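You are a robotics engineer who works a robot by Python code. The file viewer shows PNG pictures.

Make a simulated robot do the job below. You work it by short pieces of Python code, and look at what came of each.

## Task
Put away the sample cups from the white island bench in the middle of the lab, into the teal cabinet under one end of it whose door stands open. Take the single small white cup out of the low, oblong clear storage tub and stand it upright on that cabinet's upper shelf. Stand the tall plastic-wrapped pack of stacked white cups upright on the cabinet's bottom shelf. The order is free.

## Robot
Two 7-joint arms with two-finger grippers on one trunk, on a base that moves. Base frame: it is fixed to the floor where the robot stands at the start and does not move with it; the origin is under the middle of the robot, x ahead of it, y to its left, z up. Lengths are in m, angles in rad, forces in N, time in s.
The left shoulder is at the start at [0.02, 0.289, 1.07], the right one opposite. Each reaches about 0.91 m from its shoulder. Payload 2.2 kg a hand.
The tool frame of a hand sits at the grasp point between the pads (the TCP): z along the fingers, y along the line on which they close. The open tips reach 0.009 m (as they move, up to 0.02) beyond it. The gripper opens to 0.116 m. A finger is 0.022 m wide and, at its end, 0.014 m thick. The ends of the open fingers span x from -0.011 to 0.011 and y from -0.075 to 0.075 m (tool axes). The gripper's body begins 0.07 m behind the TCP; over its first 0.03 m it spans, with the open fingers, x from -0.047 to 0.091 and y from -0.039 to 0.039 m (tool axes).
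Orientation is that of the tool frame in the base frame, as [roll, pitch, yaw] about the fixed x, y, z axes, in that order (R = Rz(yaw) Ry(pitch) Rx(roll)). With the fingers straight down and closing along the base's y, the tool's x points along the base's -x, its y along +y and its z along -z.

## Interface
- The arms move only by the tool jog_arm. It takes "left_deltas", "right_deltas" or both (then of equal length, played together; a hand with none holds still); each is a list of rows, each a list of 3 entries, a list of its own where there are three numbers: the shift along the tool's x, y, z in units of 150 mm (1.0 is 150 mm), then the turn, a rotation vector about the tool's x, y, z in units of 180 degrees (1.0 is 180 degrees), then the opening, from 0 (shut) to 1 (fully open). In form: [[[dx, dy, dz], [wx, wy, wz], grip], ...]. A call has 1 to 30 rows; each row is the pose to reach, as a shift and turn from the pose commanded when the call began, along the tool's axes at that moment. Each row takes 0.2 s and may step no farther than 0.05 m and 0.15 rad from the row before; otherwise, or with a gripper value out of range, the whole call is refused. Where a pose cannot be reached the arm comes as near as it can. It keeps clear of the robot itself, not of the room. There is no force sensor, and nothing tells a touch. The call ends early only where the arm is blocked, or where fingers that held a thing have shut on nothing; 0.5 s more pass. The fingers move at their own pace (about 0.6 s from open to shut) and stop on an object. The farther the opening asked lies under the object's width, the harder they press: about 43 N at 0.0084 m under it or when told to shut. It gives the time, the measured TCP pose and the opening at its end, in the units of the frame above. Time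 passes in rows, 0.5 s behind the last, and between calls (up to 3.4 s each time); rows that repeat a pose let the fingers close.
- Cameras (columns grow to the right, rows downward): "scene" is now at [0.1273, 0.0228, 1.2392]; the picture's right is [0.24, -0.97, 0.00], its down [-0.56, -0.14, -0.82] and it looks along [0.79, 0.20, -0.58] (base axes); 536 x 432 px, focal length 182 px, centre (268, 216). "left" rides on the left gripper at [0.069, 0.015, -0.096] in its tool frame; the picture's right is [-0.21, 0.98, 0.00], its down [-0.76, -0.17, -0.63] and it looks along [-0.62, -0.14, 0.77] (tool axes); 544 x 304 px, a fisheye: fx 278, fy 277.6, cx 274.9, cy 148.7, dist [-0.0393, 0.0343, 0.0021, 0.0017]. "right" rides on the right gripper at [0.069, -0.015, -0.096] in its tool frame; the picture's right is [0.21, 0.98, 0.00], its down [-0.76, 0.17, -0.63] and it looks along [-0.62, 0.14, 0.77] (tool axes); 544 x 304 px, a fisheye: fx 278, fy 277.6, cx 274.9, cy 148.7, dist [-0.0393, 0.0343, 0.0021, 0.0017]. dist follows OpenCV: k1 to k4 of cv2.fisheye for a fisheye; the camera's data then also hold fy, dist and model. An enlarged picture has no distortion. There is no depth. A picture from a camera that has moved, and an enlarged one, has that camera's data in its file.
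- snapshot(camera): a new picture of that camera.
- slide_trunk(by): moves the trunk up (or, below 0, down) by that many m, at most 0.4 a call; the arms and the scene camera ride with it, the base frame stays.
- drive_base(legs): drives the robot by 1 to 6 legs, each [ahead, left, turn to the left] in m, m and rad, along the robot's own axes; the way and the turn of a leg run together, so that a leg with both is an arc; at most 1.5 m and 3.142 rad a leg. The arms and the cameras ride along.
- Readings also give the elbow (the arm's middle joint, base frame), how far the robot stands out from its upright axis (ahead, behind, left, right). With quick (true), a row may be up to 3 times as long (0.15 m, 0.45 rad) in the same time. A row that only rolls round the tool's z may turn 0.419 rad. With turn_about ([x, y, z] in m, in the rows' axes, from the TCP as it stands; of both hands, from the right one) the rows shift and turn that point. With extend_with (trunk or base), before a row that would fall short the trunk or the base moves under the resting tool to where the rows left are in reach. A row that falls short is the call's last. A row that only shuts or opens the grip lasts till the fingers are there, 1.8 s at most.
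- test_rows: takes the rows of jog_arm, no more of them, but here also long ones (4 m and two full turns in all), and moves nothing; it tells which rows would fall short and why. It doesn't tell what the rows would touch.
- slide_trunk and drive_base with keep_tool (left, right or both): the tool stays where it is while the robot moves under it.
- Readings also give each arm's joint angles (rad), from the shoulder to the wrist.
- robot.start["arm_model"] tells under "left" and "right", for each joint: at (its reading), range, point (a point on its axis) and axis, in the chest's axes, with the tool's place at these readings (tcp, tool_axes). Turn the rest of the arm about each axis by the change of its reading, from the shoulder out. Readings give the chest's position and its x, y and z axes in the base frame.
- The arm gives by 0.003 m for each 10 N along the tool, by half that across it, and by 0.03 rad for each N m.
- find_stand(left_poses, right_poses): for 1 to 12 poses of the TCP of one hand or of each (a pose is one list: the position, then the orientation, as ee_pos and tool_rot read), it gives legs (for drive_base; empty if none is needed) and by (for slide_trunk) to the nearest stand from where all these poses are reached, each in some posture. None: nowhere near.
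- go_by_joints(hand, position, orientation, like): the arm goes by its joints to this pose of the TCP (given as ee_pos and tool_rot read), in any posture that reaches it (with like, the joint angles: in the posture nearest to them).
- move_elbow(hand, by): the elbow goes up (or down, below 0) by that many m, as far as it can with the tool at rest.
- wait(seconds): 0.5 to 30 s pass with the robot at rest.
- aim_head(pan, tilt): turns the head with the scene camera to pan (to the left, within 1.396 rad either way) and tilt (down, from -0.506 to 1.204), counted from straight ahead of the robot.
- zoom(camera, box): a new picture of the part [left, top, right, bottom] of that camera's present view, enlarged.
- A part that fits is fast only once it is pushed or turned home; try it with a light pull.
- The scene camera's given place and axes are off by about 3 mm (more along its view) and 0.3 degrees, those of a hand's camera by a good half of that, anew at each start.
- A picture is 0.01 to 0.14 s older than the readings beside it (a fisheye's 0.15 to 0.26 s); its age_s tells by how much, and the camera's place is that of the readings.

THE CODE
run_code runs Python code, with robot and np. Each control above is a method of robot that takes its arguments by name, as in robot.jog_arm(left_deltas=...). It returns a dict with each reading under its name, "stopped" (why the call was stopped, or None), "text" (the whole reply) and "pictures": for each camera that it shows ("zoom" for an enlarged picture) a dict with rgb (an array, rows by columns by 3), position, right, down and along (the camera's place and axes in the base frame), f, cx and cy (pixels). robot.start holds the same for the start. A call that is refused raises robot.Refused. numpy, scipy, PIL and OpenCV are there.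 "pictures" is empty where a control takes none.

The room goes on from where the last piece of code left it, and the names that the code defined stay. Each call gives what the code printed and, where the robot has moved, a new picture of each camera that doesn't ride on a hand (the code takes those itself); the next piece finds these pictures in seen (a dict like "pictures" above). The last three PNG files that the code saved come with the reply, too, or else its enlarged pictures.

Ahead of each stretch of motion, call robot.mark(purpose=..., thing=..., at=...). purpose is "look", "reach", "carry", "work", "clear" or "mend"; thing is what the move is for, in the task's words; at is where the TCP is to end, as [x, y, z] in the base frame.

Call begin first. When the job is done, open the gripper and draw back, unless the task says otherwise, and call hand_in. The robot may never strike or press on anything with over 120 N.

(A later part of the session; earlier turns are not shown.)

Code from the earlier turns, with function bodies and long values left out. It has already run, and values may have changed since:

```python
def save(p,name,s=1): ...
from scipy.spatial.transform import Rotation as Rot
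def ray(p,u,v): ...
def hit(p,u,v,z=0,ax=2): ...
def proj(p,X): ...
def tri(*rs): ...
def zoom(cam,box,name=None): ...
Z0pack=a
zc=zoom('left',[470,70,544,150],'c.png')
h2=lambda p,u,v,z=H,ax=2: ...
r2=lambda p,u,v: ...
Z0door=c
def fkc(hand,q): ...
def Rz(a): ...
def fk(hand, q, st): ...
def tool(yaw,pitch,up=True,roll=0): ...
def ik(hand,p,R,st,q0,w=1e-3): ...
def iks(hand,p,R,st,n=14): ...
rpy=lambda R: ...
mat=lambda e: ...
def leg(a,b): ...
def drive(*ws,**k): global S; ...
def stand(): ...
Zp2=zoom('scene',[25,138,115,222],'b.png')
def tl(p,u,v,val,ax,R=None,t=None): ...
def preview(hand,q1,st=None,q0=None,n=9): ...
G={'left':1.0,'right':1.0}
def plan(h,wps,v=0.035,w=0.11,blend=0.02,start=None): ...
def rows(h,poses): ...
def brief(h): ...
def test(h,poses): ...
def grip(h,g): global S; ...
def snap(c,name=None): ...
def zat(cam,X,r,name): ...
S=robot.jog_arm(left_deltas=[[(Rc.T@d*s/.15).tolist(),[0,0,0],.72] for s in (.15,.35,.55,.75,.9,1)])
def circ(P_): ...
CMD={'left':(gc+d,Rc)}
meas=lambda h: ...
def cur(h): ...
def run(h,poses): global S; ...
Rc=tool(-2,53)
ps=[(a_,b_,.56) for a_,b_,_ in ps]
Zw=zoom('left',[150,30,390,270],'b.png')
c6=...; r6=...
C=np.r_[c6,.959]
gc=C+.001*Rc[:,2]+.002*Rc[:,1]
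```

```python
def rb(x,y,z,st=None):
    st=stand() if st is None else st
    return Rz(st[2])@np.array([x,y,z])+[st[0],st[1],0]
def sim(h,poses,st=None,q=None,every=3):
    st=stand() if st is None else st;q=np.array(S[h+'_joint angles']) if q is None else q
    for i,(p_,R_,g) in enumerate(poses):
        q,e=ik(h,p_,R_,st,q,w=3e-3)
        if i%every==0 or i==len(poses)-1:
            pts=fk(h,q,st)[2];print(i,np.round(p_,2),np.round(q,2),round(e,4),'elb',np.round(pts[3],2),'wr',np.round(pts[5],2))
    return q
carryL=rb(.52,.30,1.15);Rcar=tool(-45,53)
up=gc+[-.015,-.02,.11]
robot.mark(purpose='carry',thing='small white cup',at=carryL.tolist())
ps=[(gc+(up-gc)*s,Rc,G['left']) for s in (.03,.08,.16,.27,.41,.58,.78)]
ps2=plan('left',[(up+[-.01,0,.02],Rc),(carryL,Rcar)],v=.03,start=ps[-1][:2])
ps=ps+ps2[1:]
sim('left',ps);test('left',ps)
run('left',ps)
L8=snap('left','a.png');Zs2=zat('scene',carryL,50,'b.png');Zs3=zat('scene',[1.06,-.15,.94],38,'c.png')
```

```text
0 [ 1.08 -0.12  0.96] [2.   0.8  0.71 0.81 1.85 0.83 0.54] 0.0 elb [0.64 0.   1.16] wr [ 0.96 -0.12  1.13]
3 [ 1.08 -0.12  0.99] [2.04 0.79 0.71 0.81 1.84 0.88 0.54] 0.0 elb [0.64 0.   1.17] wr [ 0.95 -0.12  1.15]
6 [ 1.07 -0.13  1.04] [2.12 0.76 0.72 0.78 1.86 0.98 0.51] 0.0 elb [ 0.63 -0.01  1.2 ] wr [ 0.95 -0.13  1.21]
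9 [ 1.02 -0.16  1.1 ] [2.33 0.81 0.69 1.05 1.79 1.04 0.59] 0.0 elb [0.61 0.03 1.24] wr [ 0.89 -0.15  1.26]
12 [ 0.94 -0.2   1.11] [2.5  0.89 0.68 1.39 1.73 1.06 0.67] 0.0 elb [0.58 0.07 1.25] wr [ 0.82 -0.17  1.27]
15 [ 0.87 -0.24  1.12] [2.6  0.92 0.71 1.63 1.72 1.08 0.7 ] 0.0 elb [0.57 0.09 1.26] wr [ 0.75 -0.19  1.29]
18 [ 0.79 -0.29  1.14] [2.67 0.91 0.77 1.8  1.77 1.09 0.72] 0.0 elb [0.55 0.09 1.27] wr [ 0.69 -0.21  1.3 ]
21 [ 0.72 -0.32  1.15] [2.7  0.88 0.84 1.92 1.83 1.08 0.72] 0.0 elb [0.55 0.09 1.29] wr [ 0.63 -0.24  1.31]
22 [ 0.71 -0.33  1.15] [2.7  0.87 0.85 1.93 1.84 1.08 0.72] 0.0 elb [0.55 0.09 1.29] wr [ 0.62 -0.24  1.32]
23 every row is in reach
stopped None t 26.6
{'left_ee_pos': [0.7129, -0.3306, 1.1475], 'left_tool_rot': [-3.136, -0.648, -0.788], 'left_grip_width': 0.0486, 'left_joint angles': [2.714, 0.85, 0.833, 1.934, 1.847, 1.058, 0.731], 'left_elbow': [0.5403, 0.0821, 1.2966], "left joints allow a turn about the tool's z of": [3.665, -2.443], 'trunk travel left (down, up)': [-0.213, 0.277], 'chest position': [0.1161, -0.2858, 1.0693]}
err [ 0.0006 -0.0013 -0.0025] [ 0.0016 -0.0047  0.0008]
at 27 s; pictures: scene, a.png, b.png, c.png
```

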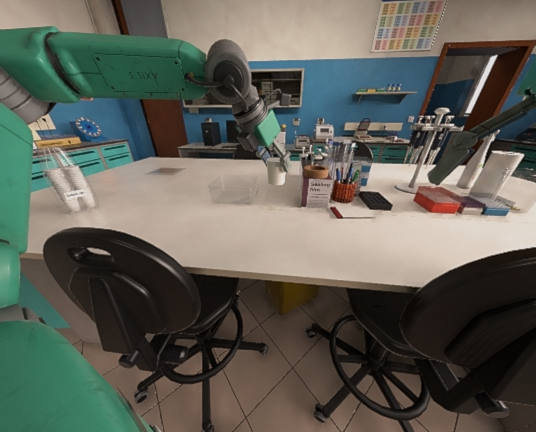

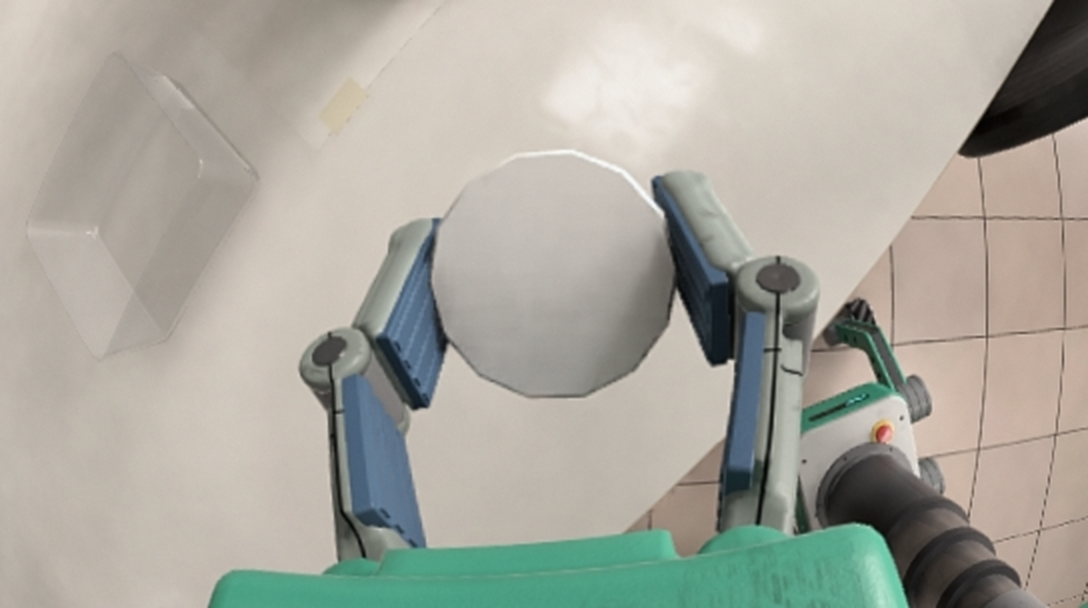

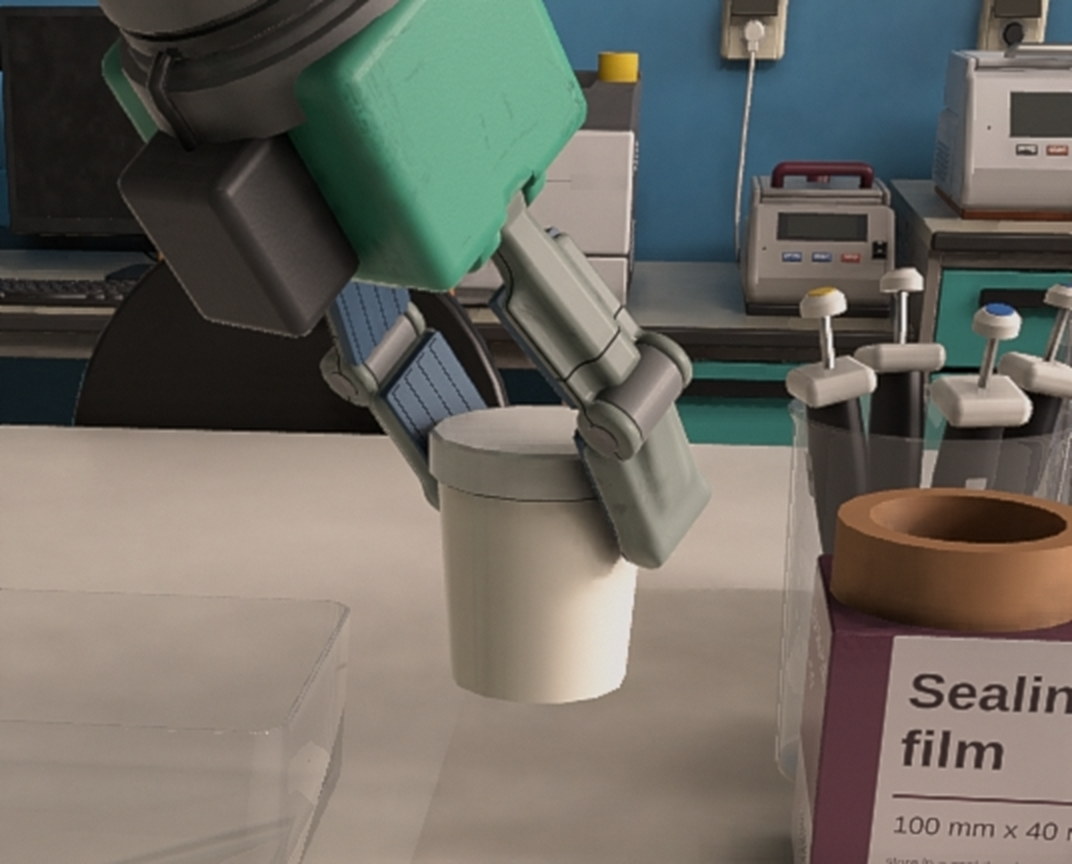

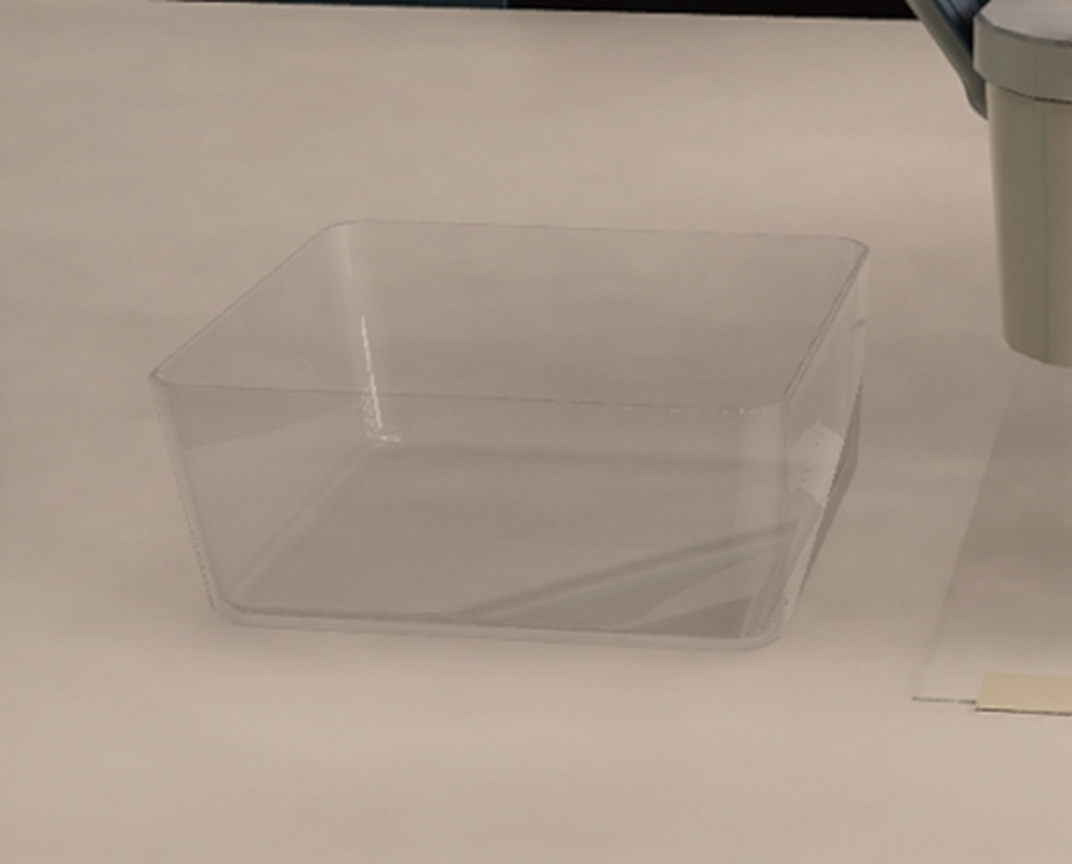

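```python
robot.mark(purpose='reach',thing='plastic-wrapped pack of stacked white cups',at=[0.923,0.483,1.025])
drive((-0.025,-0.14,-34.3),(0.10,0.52,-34.3),(0.34,1.05,-35))
CMD={}
P3=snap('scene');print(proj(P3,[.931,.476,1.0]))
```

```text
[[-0.196  0.041  0.   ]
 [-0.269  0.616  0.   ]
 [-0.104  0.572 -0.012]]
t: 35.1
left_ee_pos: [0.9843, 0.9916, 1.1466]
left_tool_rot: [-3.139, -0.649, -0.833]
left_grip_width: 0.0486
left_joint angles: [2.714, 0.852, 0.833, 1.936, 1.845, 1.056, 0.731]
left_elbow: [0.8322, 1.4141, 1.2969]
right_ee_pos: [0.6672, 0.7807, 1.1918]
right_tool_rot: [-3.138, -0.001, 2.498]
right_grip_width: 0.1144
right_joint angles: [2.967, -0.082, 0.56, 1.534, -0.024, -1.415, 0.569]
right_elbow: [0.3274, 0.8062, 1.4227]
trunk travel left (down, up): [-0.214, 0.276]
robot x, y, heading: [0.3819, 1.0669, -0.641]
stands out: [0.551, 0.31, 0.634, 0.348]
chest position: [0.3907, 1.0656, 1.0689]
chest axes: [[0.7992, -0.601, -0.003], [0.601, 0.7992, -0.0026], [0.004, 0.0003, 1.0]]
head pan, tilt: [0.599, 0.499]
[461.484 217.586]
at 35 s; pictures: scene
```

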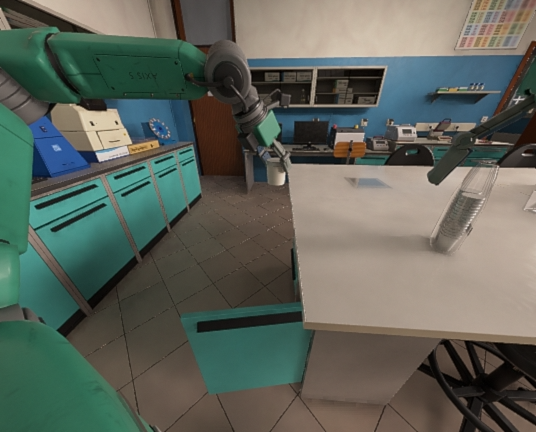

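```python
Zp3=zoom('scene',[405,155,525,260],'a.png');Zd3=zoom('scene',[160,230,380,420],'b.png')
R3=snap('right','c.png')
```

```text
at 35 s; pictures: a.png, b.png, c.png
```

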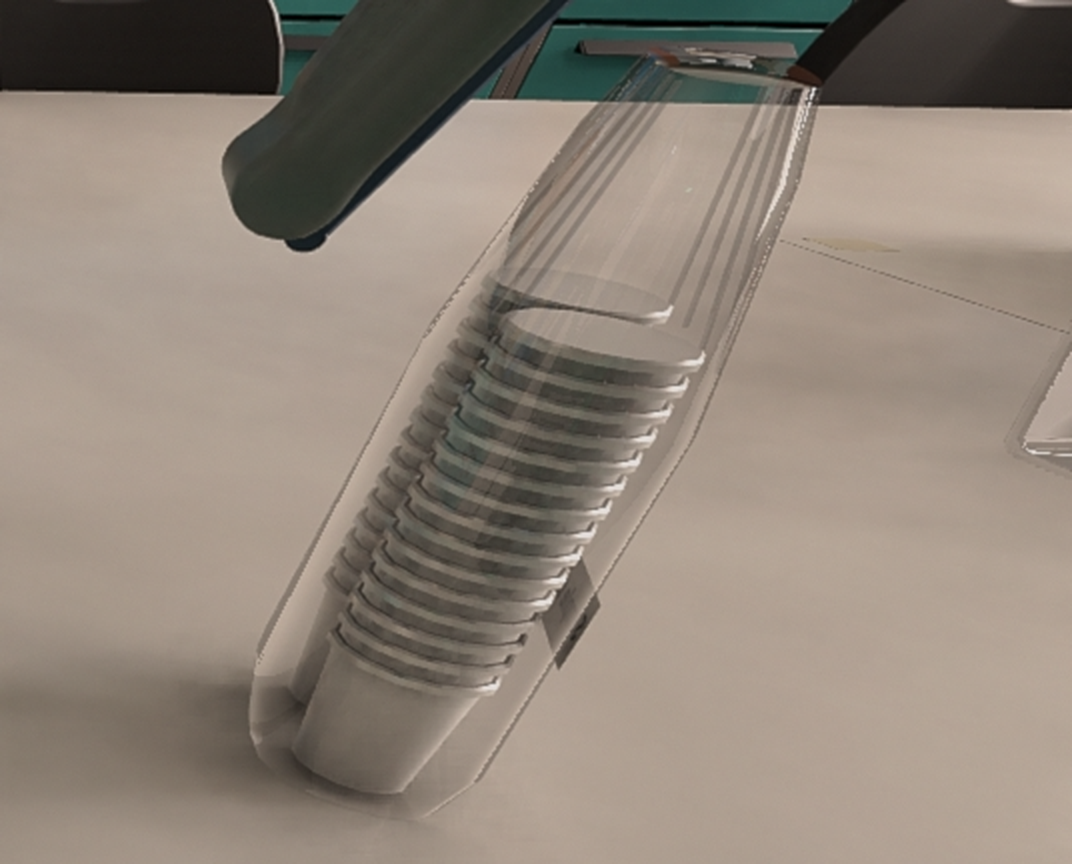

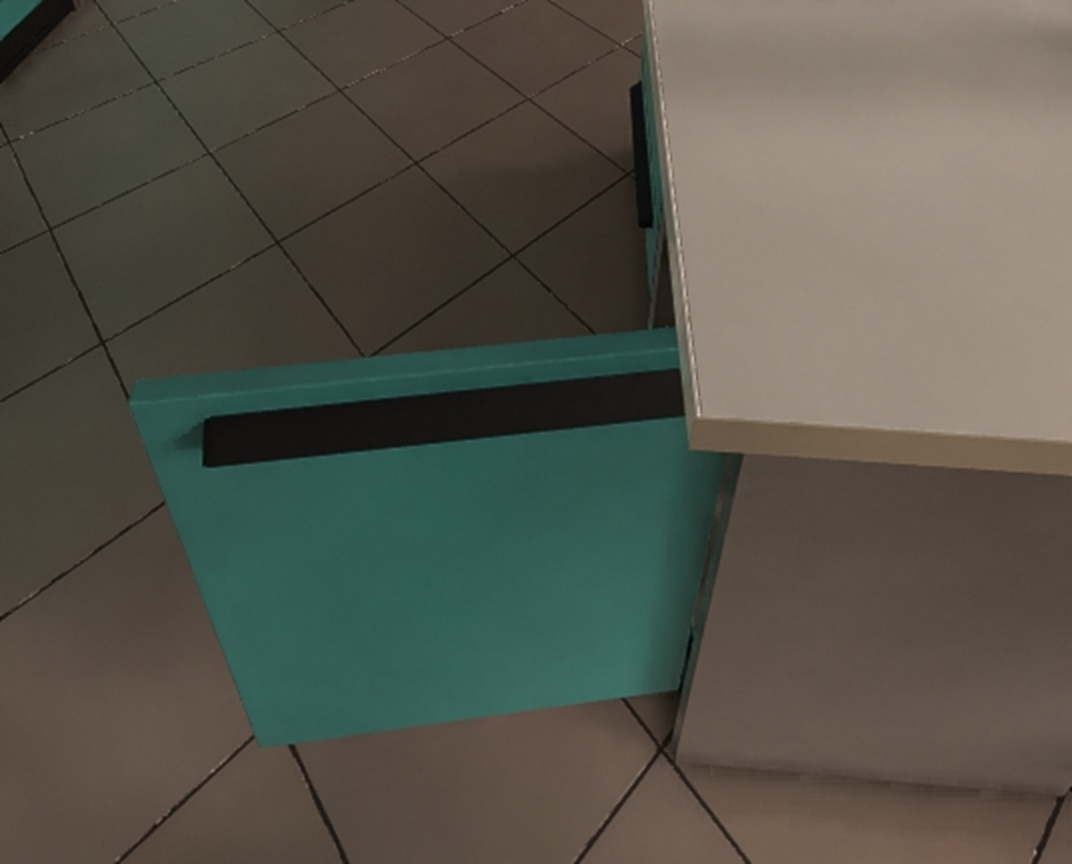

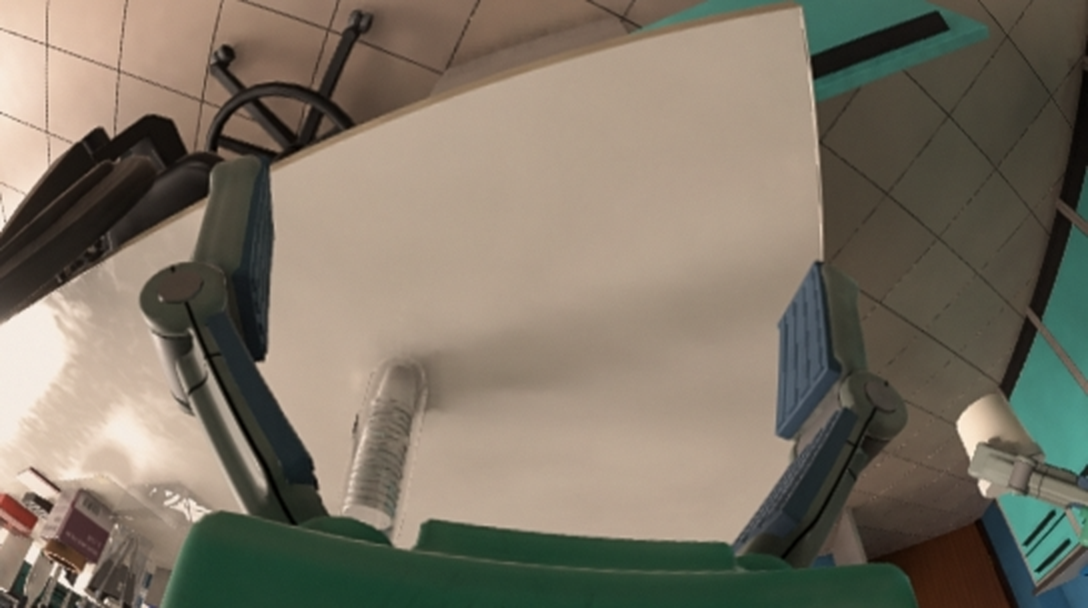

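```python
A_=tri(r2(Z0pack,411,353),r2(Zp2,355,328),r2(Zp3,603,337));B_=tri(r2(Z0pack,521,341),r2(Zp2,541,300),r2(Zp3,579,292));print(A_,B_)
print(h2(Zp3,603,337,1.0745),h2(Zp3,579,292,1.0745))
pk=(A_[0]+B_[0])/2;ax_=tool(-41,0)[:,2];nn=np.array([-ax_[1],ax_[0],0]);print(pk)
def onpl(p,u,v,X,n):
    o,d=r2(p,u,v);return o+d*((X-o)@n)/(d@n)
for u,v in [(258,655),(425,335),(475,780),(692,445),(650,55),(820,85)]:
    X=onpl(Zp3,u,v,pk,ax_);print((X-pk)@nn,X[2])
print('bench corner',h2(Zd3,696,417),'edge',h2(Zd3,651,0),hit(P3,290,164,.9))
print('door top',tri(r2(Z0door,433,401),r2(zc,1056,505),r2(Zd3,130,403)),'bottom',tri(r2(Z0door,596,674),r2(zc,62,124),r2(Zd3,258,746)))
print('hinge',h2(Zd3,680,688,.11),'cab corner',h2(Zd3,678,764,0))
print('wall',hit(P3,66,336,0),hit(P3,140,263,0),hit(P3,190,213,0),hit(P3,33,197,.9),hit(P3,192,143,.9))
Rp=tool(-41,18);gp=np.r_[pk[:2],1.025]-.008*ax_;prep=gp-.15*ax_+[0,0,.03]
q,e=ik('right',prep,Rp,stand(),np.array([2.2,.2,.85,1.6,.6,.9,1.9]));print(q,e,prep);preview('right',q);print(ik('right',gp,Rp,stand(),q))
```

```text
(array([0.9176, 0.4965, 1.0727]), [0.0019, 0.0013, 0.0014]) (array([0.9549, 0.4648, 1.0728]), [0.0011, 0.0012, 0.0015])
[0.9103 0.5067 1.0745] [0.9468 0.4753 1.0745]
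[0.9363 0.4806 1.0727]
0.03394867732981566 0.9242976161034762
0.03409833060864612 1.0551333311830398
-0.03635385563981407 0.899662735280013
-0.03689527761508503 1.0356951203587121
0.017872791182816247 1.150154971993384
-0.018402593081393578 1.1465318593460663
bench corner [0.7187 0.9564 0.9   ] edge [1.0407 0.9182 0.9   ] [2.0277 0.7858 0.9   ]
door top (array([0.8687, 1.2942, 0.6954]), [0.0057, 0.0068, 0.0013]) bottom (array([0.8688, 1.2956, 0.1135]), [0.0057, 0.0078, 0.0024])
hinge [0.8944 0.855  0.11  ] cab corner [0.8659 0.8533 0.    ]
wall [1.2294 2.3135 0.    ] [1.8924 2.2142 0.    ] [ 2.9208  2.0702 -0.    ] [1.3915 2.1508 0.9   ] [3.4008 2.0139 0.9   ]
[2.2744 0.2906 0.8601 1.9014 0.708  1.1435 2.0631] 2.216162091228938e-06 [0.817  0.5843 1.055 ]
 tcp [0.66 0.78 1.19] z [ 0. -0. -1.] wrist [0.66 0.78 1.4 ] elbow [0.32 0.8  1.42]
 tcp [0.72 0.8  1.17] z [ 0.24  0.16 -0.96] wrist [0.67 0.76 1.36] elbow [0.34 0.77 1.41]
 tcp [0.78 0.81 1.15] z [ 0.46  0.28 -0.84] wrist [0.68 0.75 1.33] elbow [0.35 0.74 1.4 ]
 tcp [0.82 0.8  1.15] z [ 0.66  0.31 -0.68] wrist [0.68 0.74 1.29] elbow [0.36 0.71 1.39]
 tcp [0.86 0.78 1.14] z [ 0.82  0.25 -0.52] wrist [0.69 0.73 1.25] elbow [0.38 0.69 1.37]
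 tcp [0.88 0.74 1.14] z [ 0.92  0.09 -0.39] wrist [0.69 0.72 1.22] elbow [0.39 0.66 1.36]
 tcp [0.88 0.69 1.12] z [ 0.94 -0.14 -0.31] wrist [0.68 0.72 1.18] elbow [0.39 0.63 1.33]
 tcp [0.86 0.63 1.09] z [ 0.87 -0.39 -0.29] wrist [0.68 0.72 1.15] elbow [0.4  0.61 1.31]
 tcp [0.82 0.58 1.06] z [ 0.72 -0.62 -0.31] wrist [0.67 0.71 1.12] elbow [0.4  0.59 1.28]
(array([2.0349, 0.1709, 0.8155, 1.3123, 0.7116, 0.8196, 1.8822]), np.float64(5.347819979734954e-06))
at 35 s; pictures: none, as the robot has not moved
```

```python
robot.mark(purpose='reach',thing='plastic-wrapped pack of stacked white cups',at=gp.tolist())
prep=gp-.135*ax_+[0,0,.025]
q,e=ik('right',prep,Rp,stand(),q)
S=robot.go_by_joints(hand='right',position=prep.tolist(),orientation=rpy(Rp).tolist(),like=q.tolist());print(S['text']);CMD['right']=(prep,Rp)
R4=snap('right','a.png');Zr4=zoom('right',[150,0,390,240],'b.png')
```

```text
t: 39.6
left_ee_pos: [0.9839, 0.9912, 1.1466]
left_tool_rot: [-3.14, -0.648, -0.834]
left_grip_width: 0.0486
left_joint angles: [2.716, 0.855, 0.831, 1.939, 1.843, 1.058, 0.733]
left_elbow: [0.8308, 1.4164, 1.2971]
right_ee_pos: [0.8263, 0.5753, 1.0494]
right_tool_rot: [-3.135, -1.259, -0.724]
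right_grip_width: 0.1144
right_joint angles: [2.246, 0.307, 0.873, 1.878, 0.682, 1.138, 2.047]
right_elbow: [0.4081, 0.578, 1.2747]
trunk travel left (down, up): [-0.214, 0.276]
robot x, y, heading: [0.3817, 1.0666, -0.641]
stands out: [0.666, 0.309, 0.634, 0.448]
chest position: [0.3887, 1.0625, 1.0705]
chest axes: [[0.7992, -0.6011, -0.0038], [0.6011, 0.7992, -0.0016], [0.0039, -0.001, 1.0]]
head pan, tilt: [0.599, 0.499]
at 40 s; pictures: scene, a.png, b.png
```

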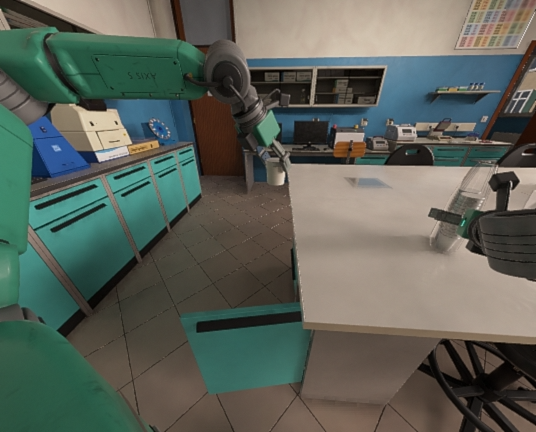

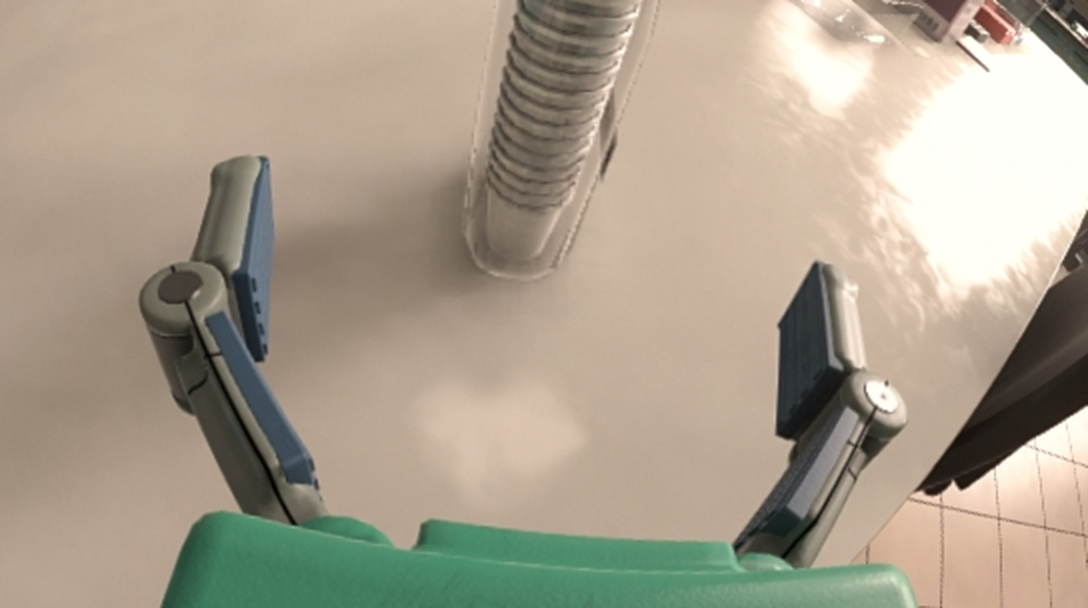

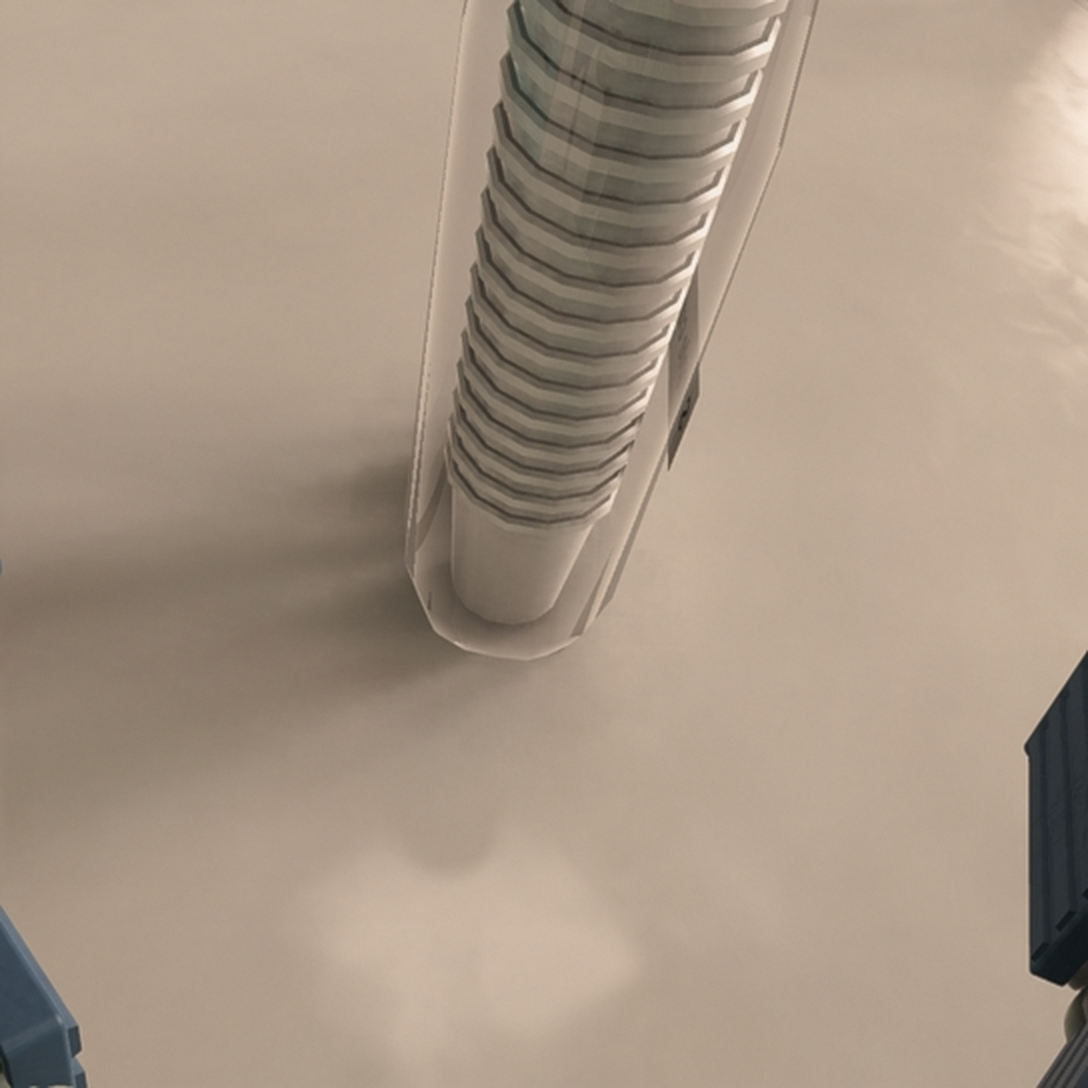

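```python
for u,v in [(463,15),(780,150),(405,560),(600,615)]:
    X=onpl(Zr4,u,v,pk-.01*ax_,ax_);print((X-pk)@nn,X[2])
for u,v,zz in [(510,659,.9),(510,659,.915),(505,622,.904),(453,580,.904),(553,600,.904)]:
    X=h2(Zr4,u,v,zz);print('along',(X-pk)@ax_,'lat',(X-pk)@nn)
for P_,u,v in [(Zp2,462,740),(Zp2,834,648),(Zp2,266,405),(Zp2,680,345),(Zp2,203,98),(Zp2,452,82),(Zp2,205,175),(Zp2,518,776),(Zp2,830,700)]:
    X=onpl(P_,u,v,pk,nn);print('wrap along',(X-pk)@ax_,X[2])
print('tips',[tl(R4,u,v,0.009,2,*meas('right')[::-1]) for u,v in [(268,158),(817,262)]])
```

```text
0.028411087420885266 1.0502806756513672
-0.0358411315564035 1.0404759090223008
0.027626017414380546 0.8933492337638634
-0.03601311666513486 0.8834968516308618
along -0.04426391441570202 lat -0.0073024576097484575
along -0.05459343494117409 lat -0.005941697074013707
along -0.03452365298140905 lat -0.0042536459888772825
along -0.022746089736645953 lat 0.012382028951391755
along -0.023483227831817072 lat -0.017585970997749667
wrap along -0.058154466241573555 0.9177920168206546
wrap along 0.05670921450917489 0.9183124899998564
wrap along -0.05636315282705402 1.0514179081143546
wrap along 0.05507076117848165 1.0503124424739265
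wrap along -0.030173639841938243 1.1524236031085047
wrap along 0.02985928825936517 1.1513613073885123
wrap along -0.039531751189438684 1.1284037427768268
wrap along -0.04969820898581285 0.8984356983937221
wrap along 0.047718187716421404 0.8966949762981314
tips [array([ 0.0132, -0.0672,  0.009 ]), array([0.0132, 0.0652, 0.009 ])]
at 40 s; pictures: none, as the robot has not moved
```

```python
pk=pk-.0045*nn
gp=np.r_[pk[:2],1.022]-.005*ax_
ps=plan('right',[(gp,Rp,1.0)],v=.012);test('right',ps);run('right',ps)
R5=snap('right','a.png');Zs=zat('scene',gp,70,'b.png')
```

```text
14 every row is in reach
stopped None t 42.9
{'right_ee_pos': [0.9304, 0.4805, 1.0218], 'right_tool_rot': [-3.137, -1.256, -0.722], 'right_grip_width': 0.1144, 'right_joint angles': [2.028, 0.204, 0.845, 1.337, 0.681, 0.834, 1.874], 'right_elbow': [0.4628, 0.5792, 1.2099], "right joints allow a turn about the tool's z of": [2.269, -2.269], 'trunk travel left (down, up)': [-0.214, 0.276], 'chest position': [0.3892, 1.0622, 1.0705]}
err [ 0.0009 -0.     -0.0002] [ 0.0015 -0.0005 -0.002 ]
at 43 s; pictures: scene, a.png, b.png
```

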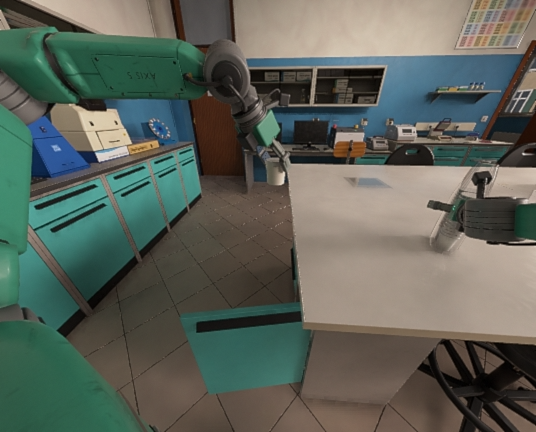

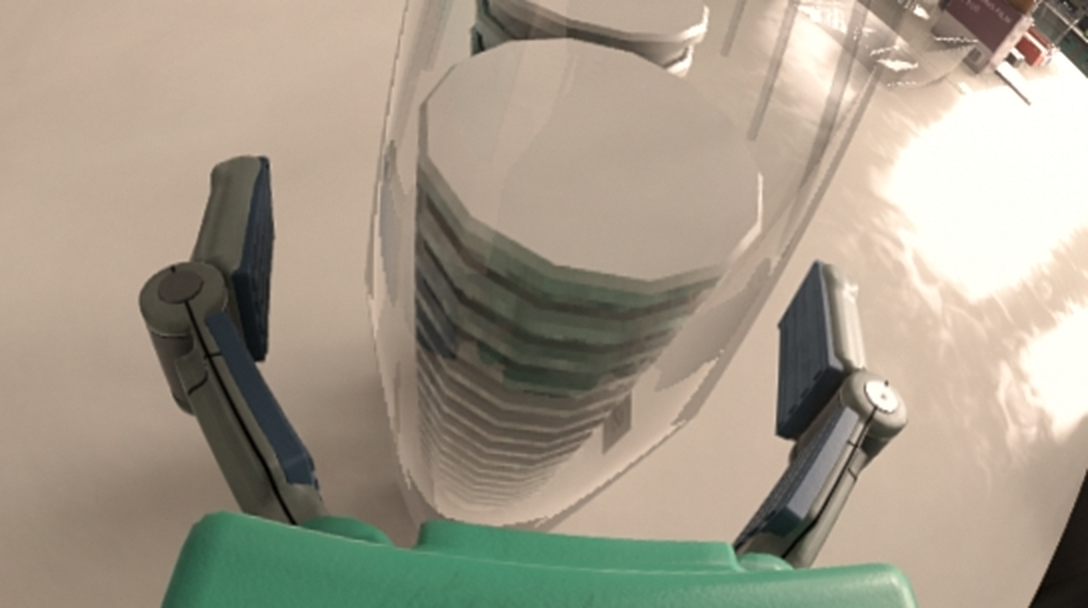

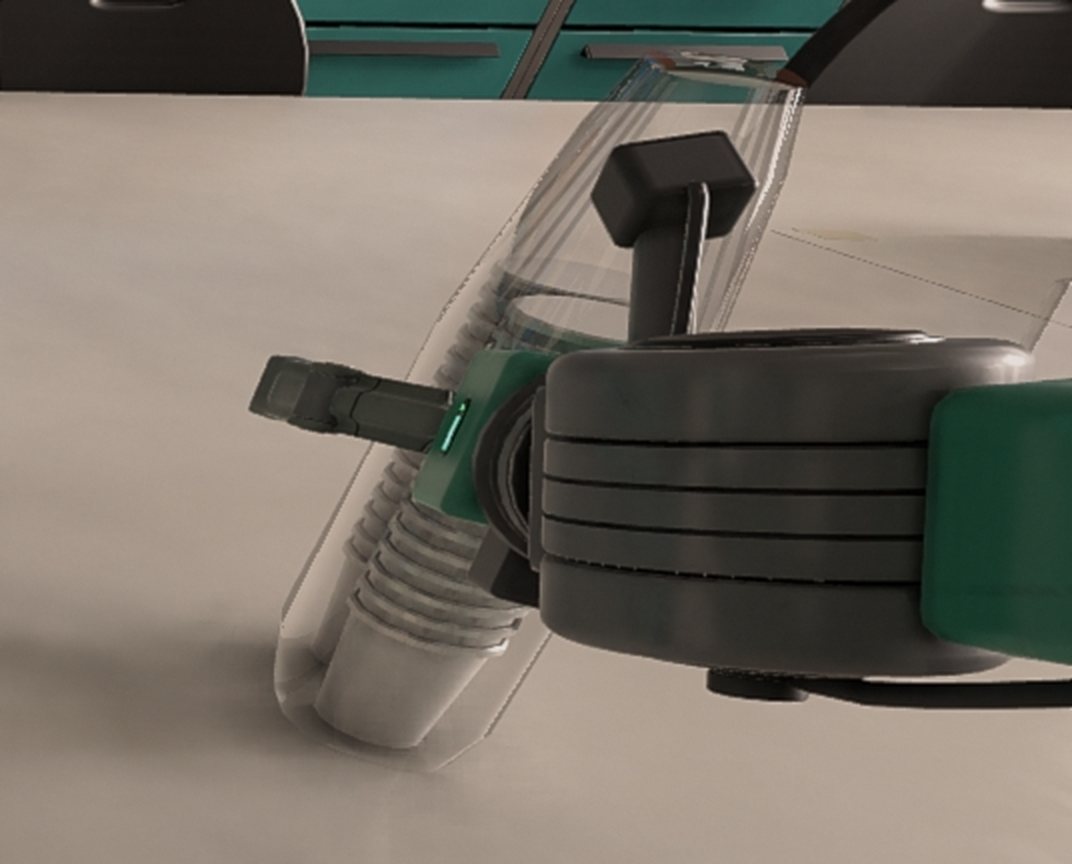

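```python
grip('right',0.48)
R6=snap('right','a.png');Zs=zat('scene',gp,70,'b.png')
```

```text
stopped None t 44.0
{'right_ee_pos': [0.9315, 0.481, 1.023], 'right_tool_rot': [3.14, -1.255, -0.713], 'right_grip_width': 0.0545, 'right_joint angles': [2.028, 0.202, 0.845, 1.335, 0.684, 0.833, 1.869], 'right_elbow': [0.4668, 0.5832, 1.2131], "right joints allow a turn about the tool's z of": [2.269, -2.269], 'trunk travel left (down, up)': [-0.214, 0.276], 'chest position': [0.3897, 1.0636, 1.0702]}
at 44 s; pictures: scene, a.png, b.png
```

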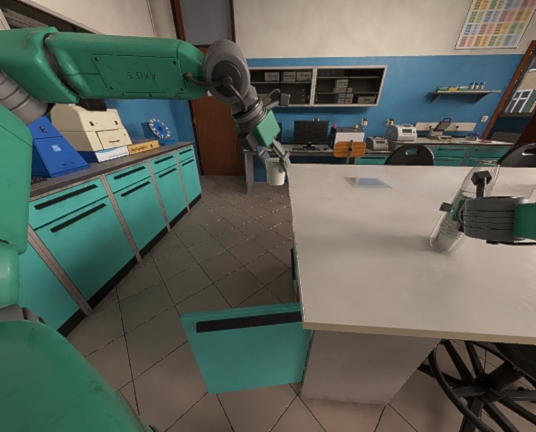

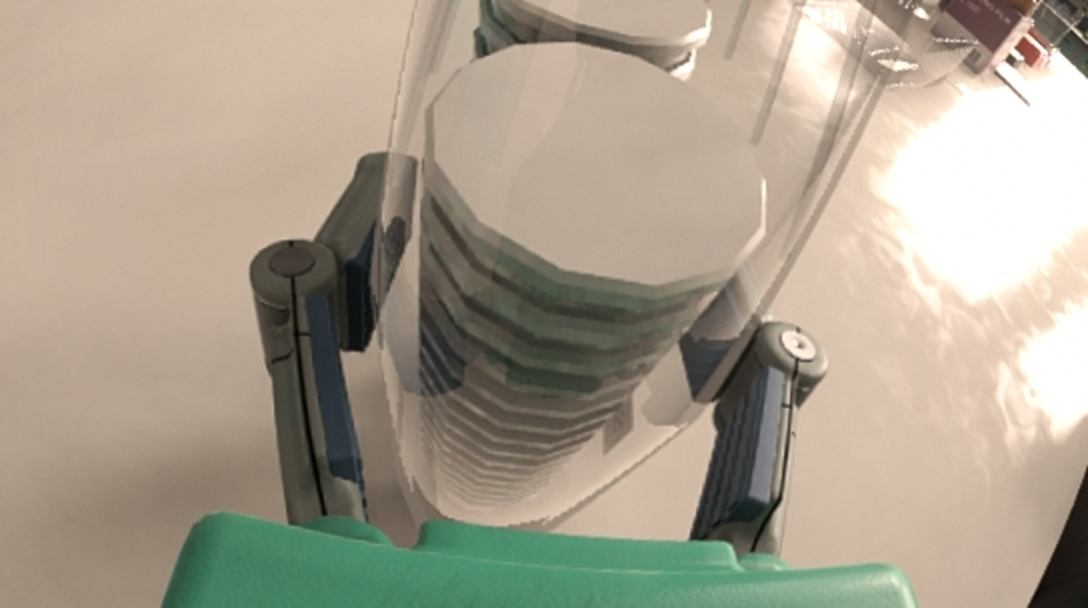

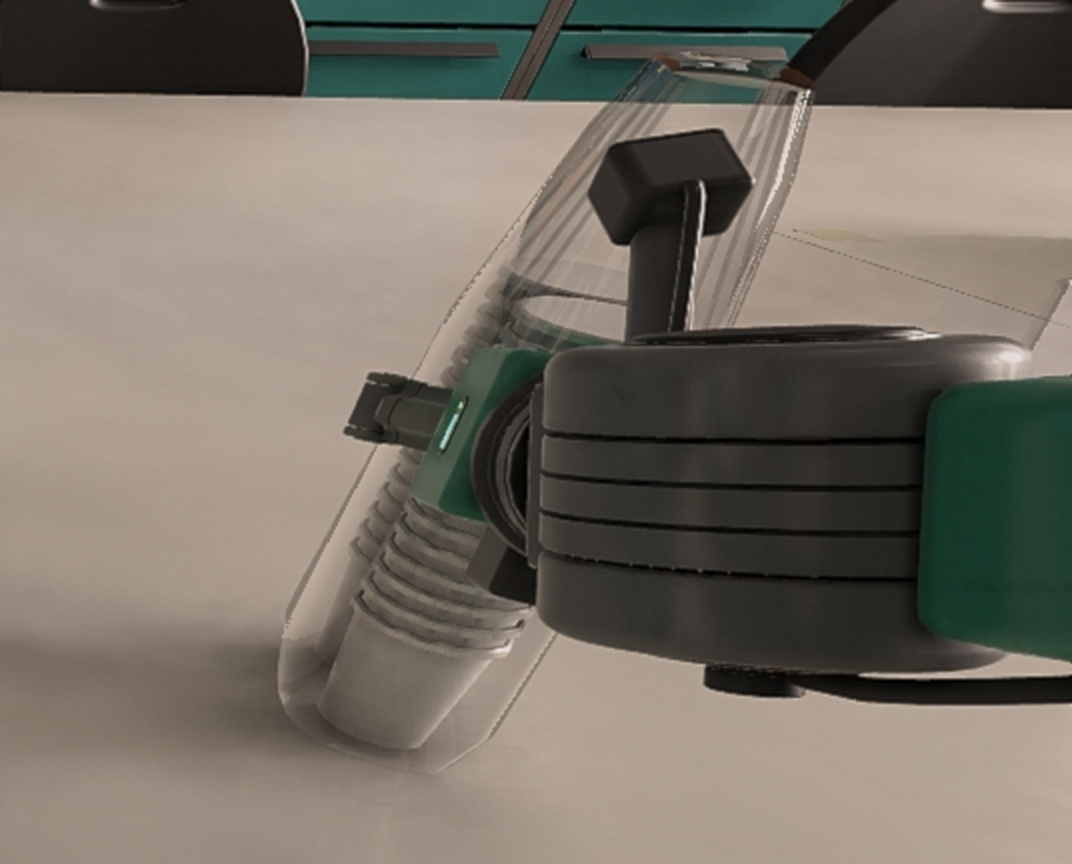

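```python
grip('right',0.41)
R6=snap('right','a.png')
```

```text
stopped None t 44.6
{'right_ee_pos': [0.9301, 0.4803, 1.0227], 'right_tool_rot': [3.138, -1.253, -0.71], 'right_grip_width': 0.0541, 'right_joint angles': [2.03, 0.204, 0.843, 1.335, 0.686, 0.831, 1.868], 'right_elbow': [0.4623, 0.5809, 1.2095], "right joints allow a turn about the tool's z of": [2.269, -2.269], 'trunk travel left (down, up)': [-0.214, 0.276], 'chest position': [0.3898, 1.0636, 1.0702]}
at 45 s; pictures: scene, a.png
```

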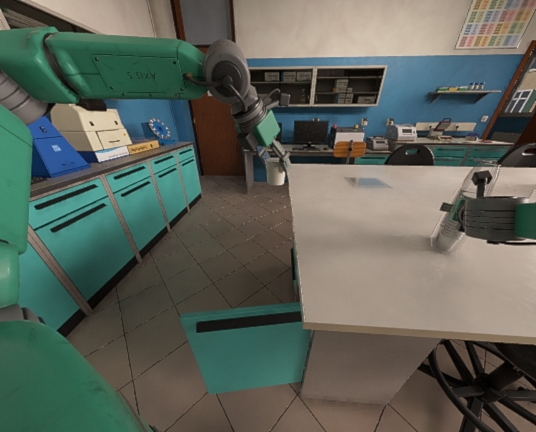

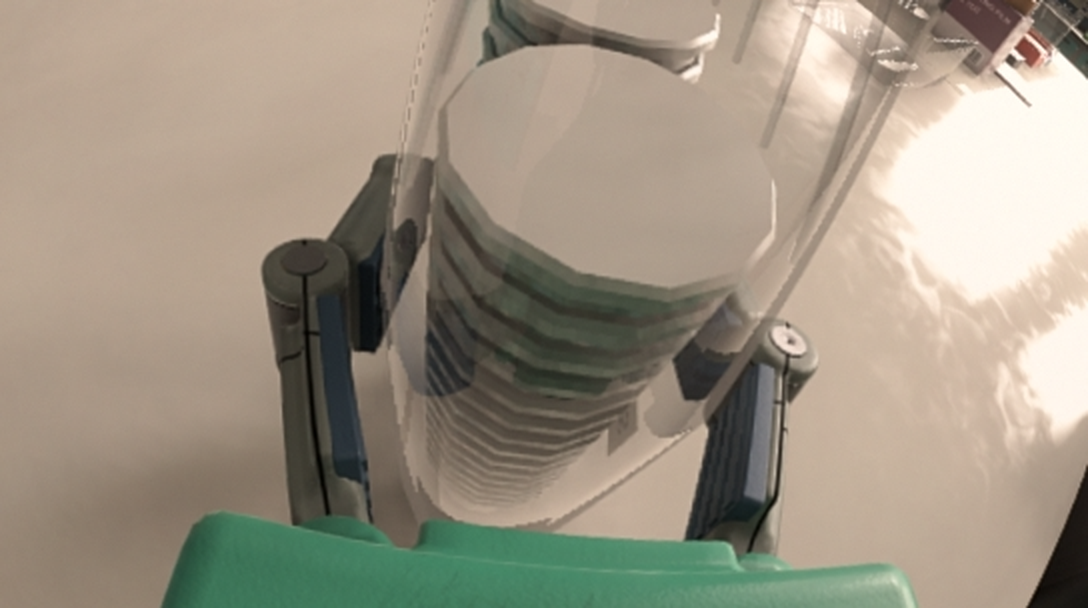

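```python
S=robot.wait(seconds=0.5);brief('right');R6=snap('right','a.png')
```

```text
stopped None t 45.1
{'right_ee_pos': [0.9299, 0.4804, 1.0227], 'right_tool_rot': [3.134, -1.254, -0.71], 'right_grip_width': 0.0541, 'right_joint angles': [2.03, 0.204, 0.843, 1.335, 0.686, 0.833, 1.868], 'right_elbow': [0.4585, 0.5815, 1.2132], 'trunk travel left (down, up)': [-0.214, 0.276], 'chest position': [0.3898, 1.0635, 1.0702]}
at 45 s; pictures: scene, a.png
```

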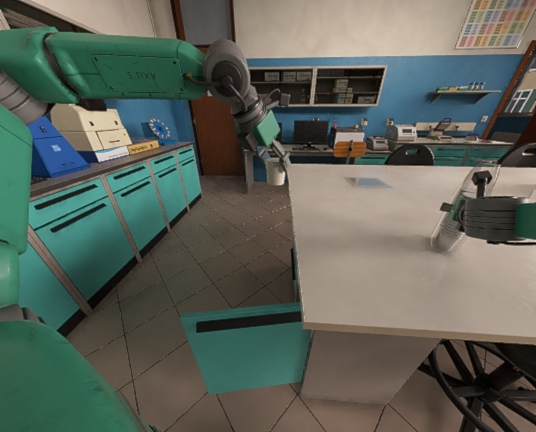

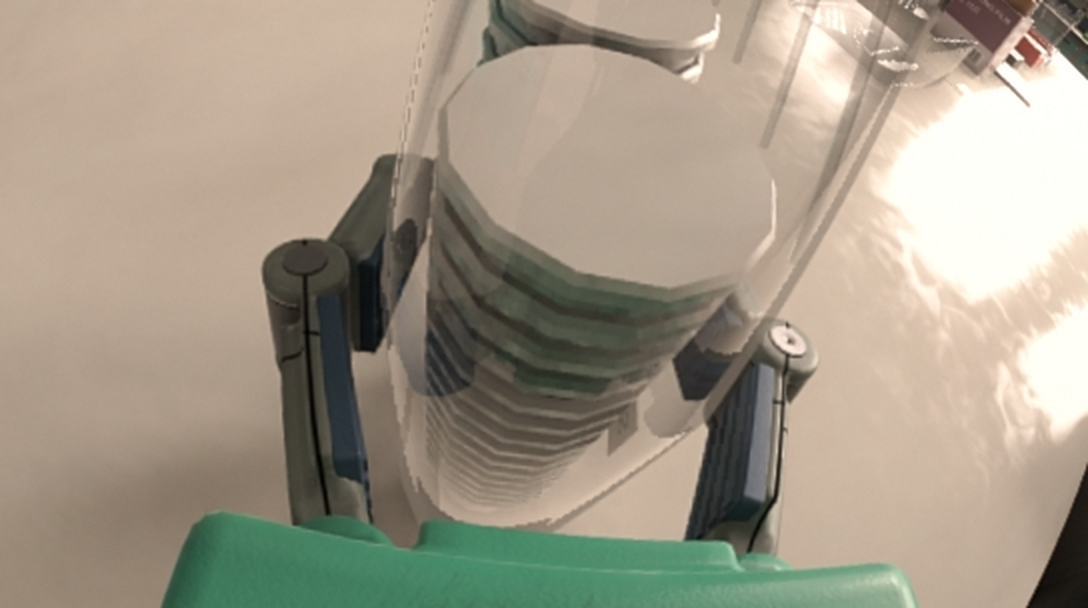

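```python
O=np.array([.866,.853,0]);HA=np.radians(-7.2);RC=Rz(HA)
W=lambda a,b,z=0: O+RC@np.array([a,b,z])
Cb=lambda X: RC.T@(np.array(X)-O)
carryR=rb(.58,-.20,1.11)
robot.mark(purpose='carry',thing='plastic-wrapped pack of stacked white cups',at=carryR.tolist())
ps=plan('right',[(gp+[0,0,.055]-.01*ax_,Rp),(carryR,Rp)],v=.022);sim('right',ps);run('right',ps)
R7=snap('right','a.png')
def arc(a,b,n=11):
    l=leg(a,b);out=[]
    for s in np.linspace(0,1,n):
        th=l[2]*s
        V=np.eye(2) if abs(th)<1e-6 else np.array([[np.sin(th),-(1-np.cos(th))],[1-np.cos(th),np.sin(th)]])/th
        out.append(np.r_[np.array(a[:2])+Rz(a[2])[:2,:2]@V@np.array(l[:2])*s,a[2]+th])
    return out
w1=W(-.45,.88);w2=W(.40,.88);print(w1,w2)
for s_ in arc(S['robot x, y, heading'],[w1[0],w1[1],np.radians(-97.2)]):
    dd=[]
    for X in ([.85,1.295,0],[.86,1.1,0]):
        l=Rz(-s_[2])@(np.array(X)-[s_[0],s_[1],0]);dd.append(np.linalg.norm(np.maximum(np.abs(l[:2])-[.3,.26],0)))
    print(s_,np.round(dd,2))
```

```text
0 [0.93 0.48 1.03] [2.02 0.19 0.84 1.31 0.7  0.83 1.85] 0.0 elb [0.46 0.58 1.21] wr [0.78 0.61 1.09]
3 [0.91 0.49 1.07] [2.12 0.23 0.86 1.39 0.78 0.85 1.8 ] 0.0 elb [0.44 0.58 1.24] wr [0.76 0.62 1.14]
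6 [0.86 0.51 1.09] [2.23 0.32 0.86 1.64 0.75 0.95 1.87] 0.0 elb [0.4  0.57 1.27] wr [0.71 0.64 1.15]
9 [0.8  0.53 1.1 ] [2.33 0.42 0.86 1.87 0.73 1.04 1.92] 0.0 elb [0.36 0.56 1.29] wr [0.65 0.66 1.16]
12 [0.75 0.55 1.11] [2.43 0.51 0.85 2.07 0.74 1.12 1.95] 0.0 elb [0.32 0.56 1.31] wr [0.6  0.68 1.17]
14 [0.73 0.56 1.11] [2.46 0.54 0.85 2.14 0.75 1.15 1.96] 0.0 elb [0.3  0.56 1.31] wr [0.58 0.69 1.17]
stopped None t 48.4
{'right_ee_pos': [0.7277, 0.5603, 1.1111], 'right_tool_rot': [3.134, -1.254, -0.709], 'right_grip_width': 0.0541, 'right_joint angles': [2.491, 0.541, 0.84, 2.157, 0.761, 1.14, 1.963], 'right_elbow': [0.2995, 0.5602, 1.3169], "right joints allow a turn about the tool's z of": [2.269, -3.316], 'trunk travel left (down, up)': [-0.214, 0.276], 'chest position': [0.389, 1.0636, 1.0702]}
err [0.0007 0.0008 0.0011] [-0.0001  0.0035 -0.0006]
[0.5298 1.7825 0.    ] [1.3731 1.6759 0.    ]
[ 0.3817  1.0666 -0.641 ] [0.2  0.08]
[ 0.3612  1.1404 -0.7465] [0.19 0.11]
[ 0.3486  1.2159 -0.8521] [0.17 0.13]
[ 0.344   1.2923 -0.9576] [0.16 0.16]
[ 0.3475  1.3688 -1.0632] [0.14 0.19]
[ 0.3591  1.4445 -1.1687] [0.14 0.22]
[ 0.3785  1.5186 -1.2743] [0.14 0.25]
[ 0.4057  1.5902 -1.3798] [0.14 0.28]
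[ 0.4402  1.6585 -1.4854] [0.15 0.31]
[ 0.4818  1.7229 -1.5909] [0.17 0.34]
[ 0.5298  1.7825 -1.6965] [0.19 0.37]
at 48 s; pictures: scene, a.png
```

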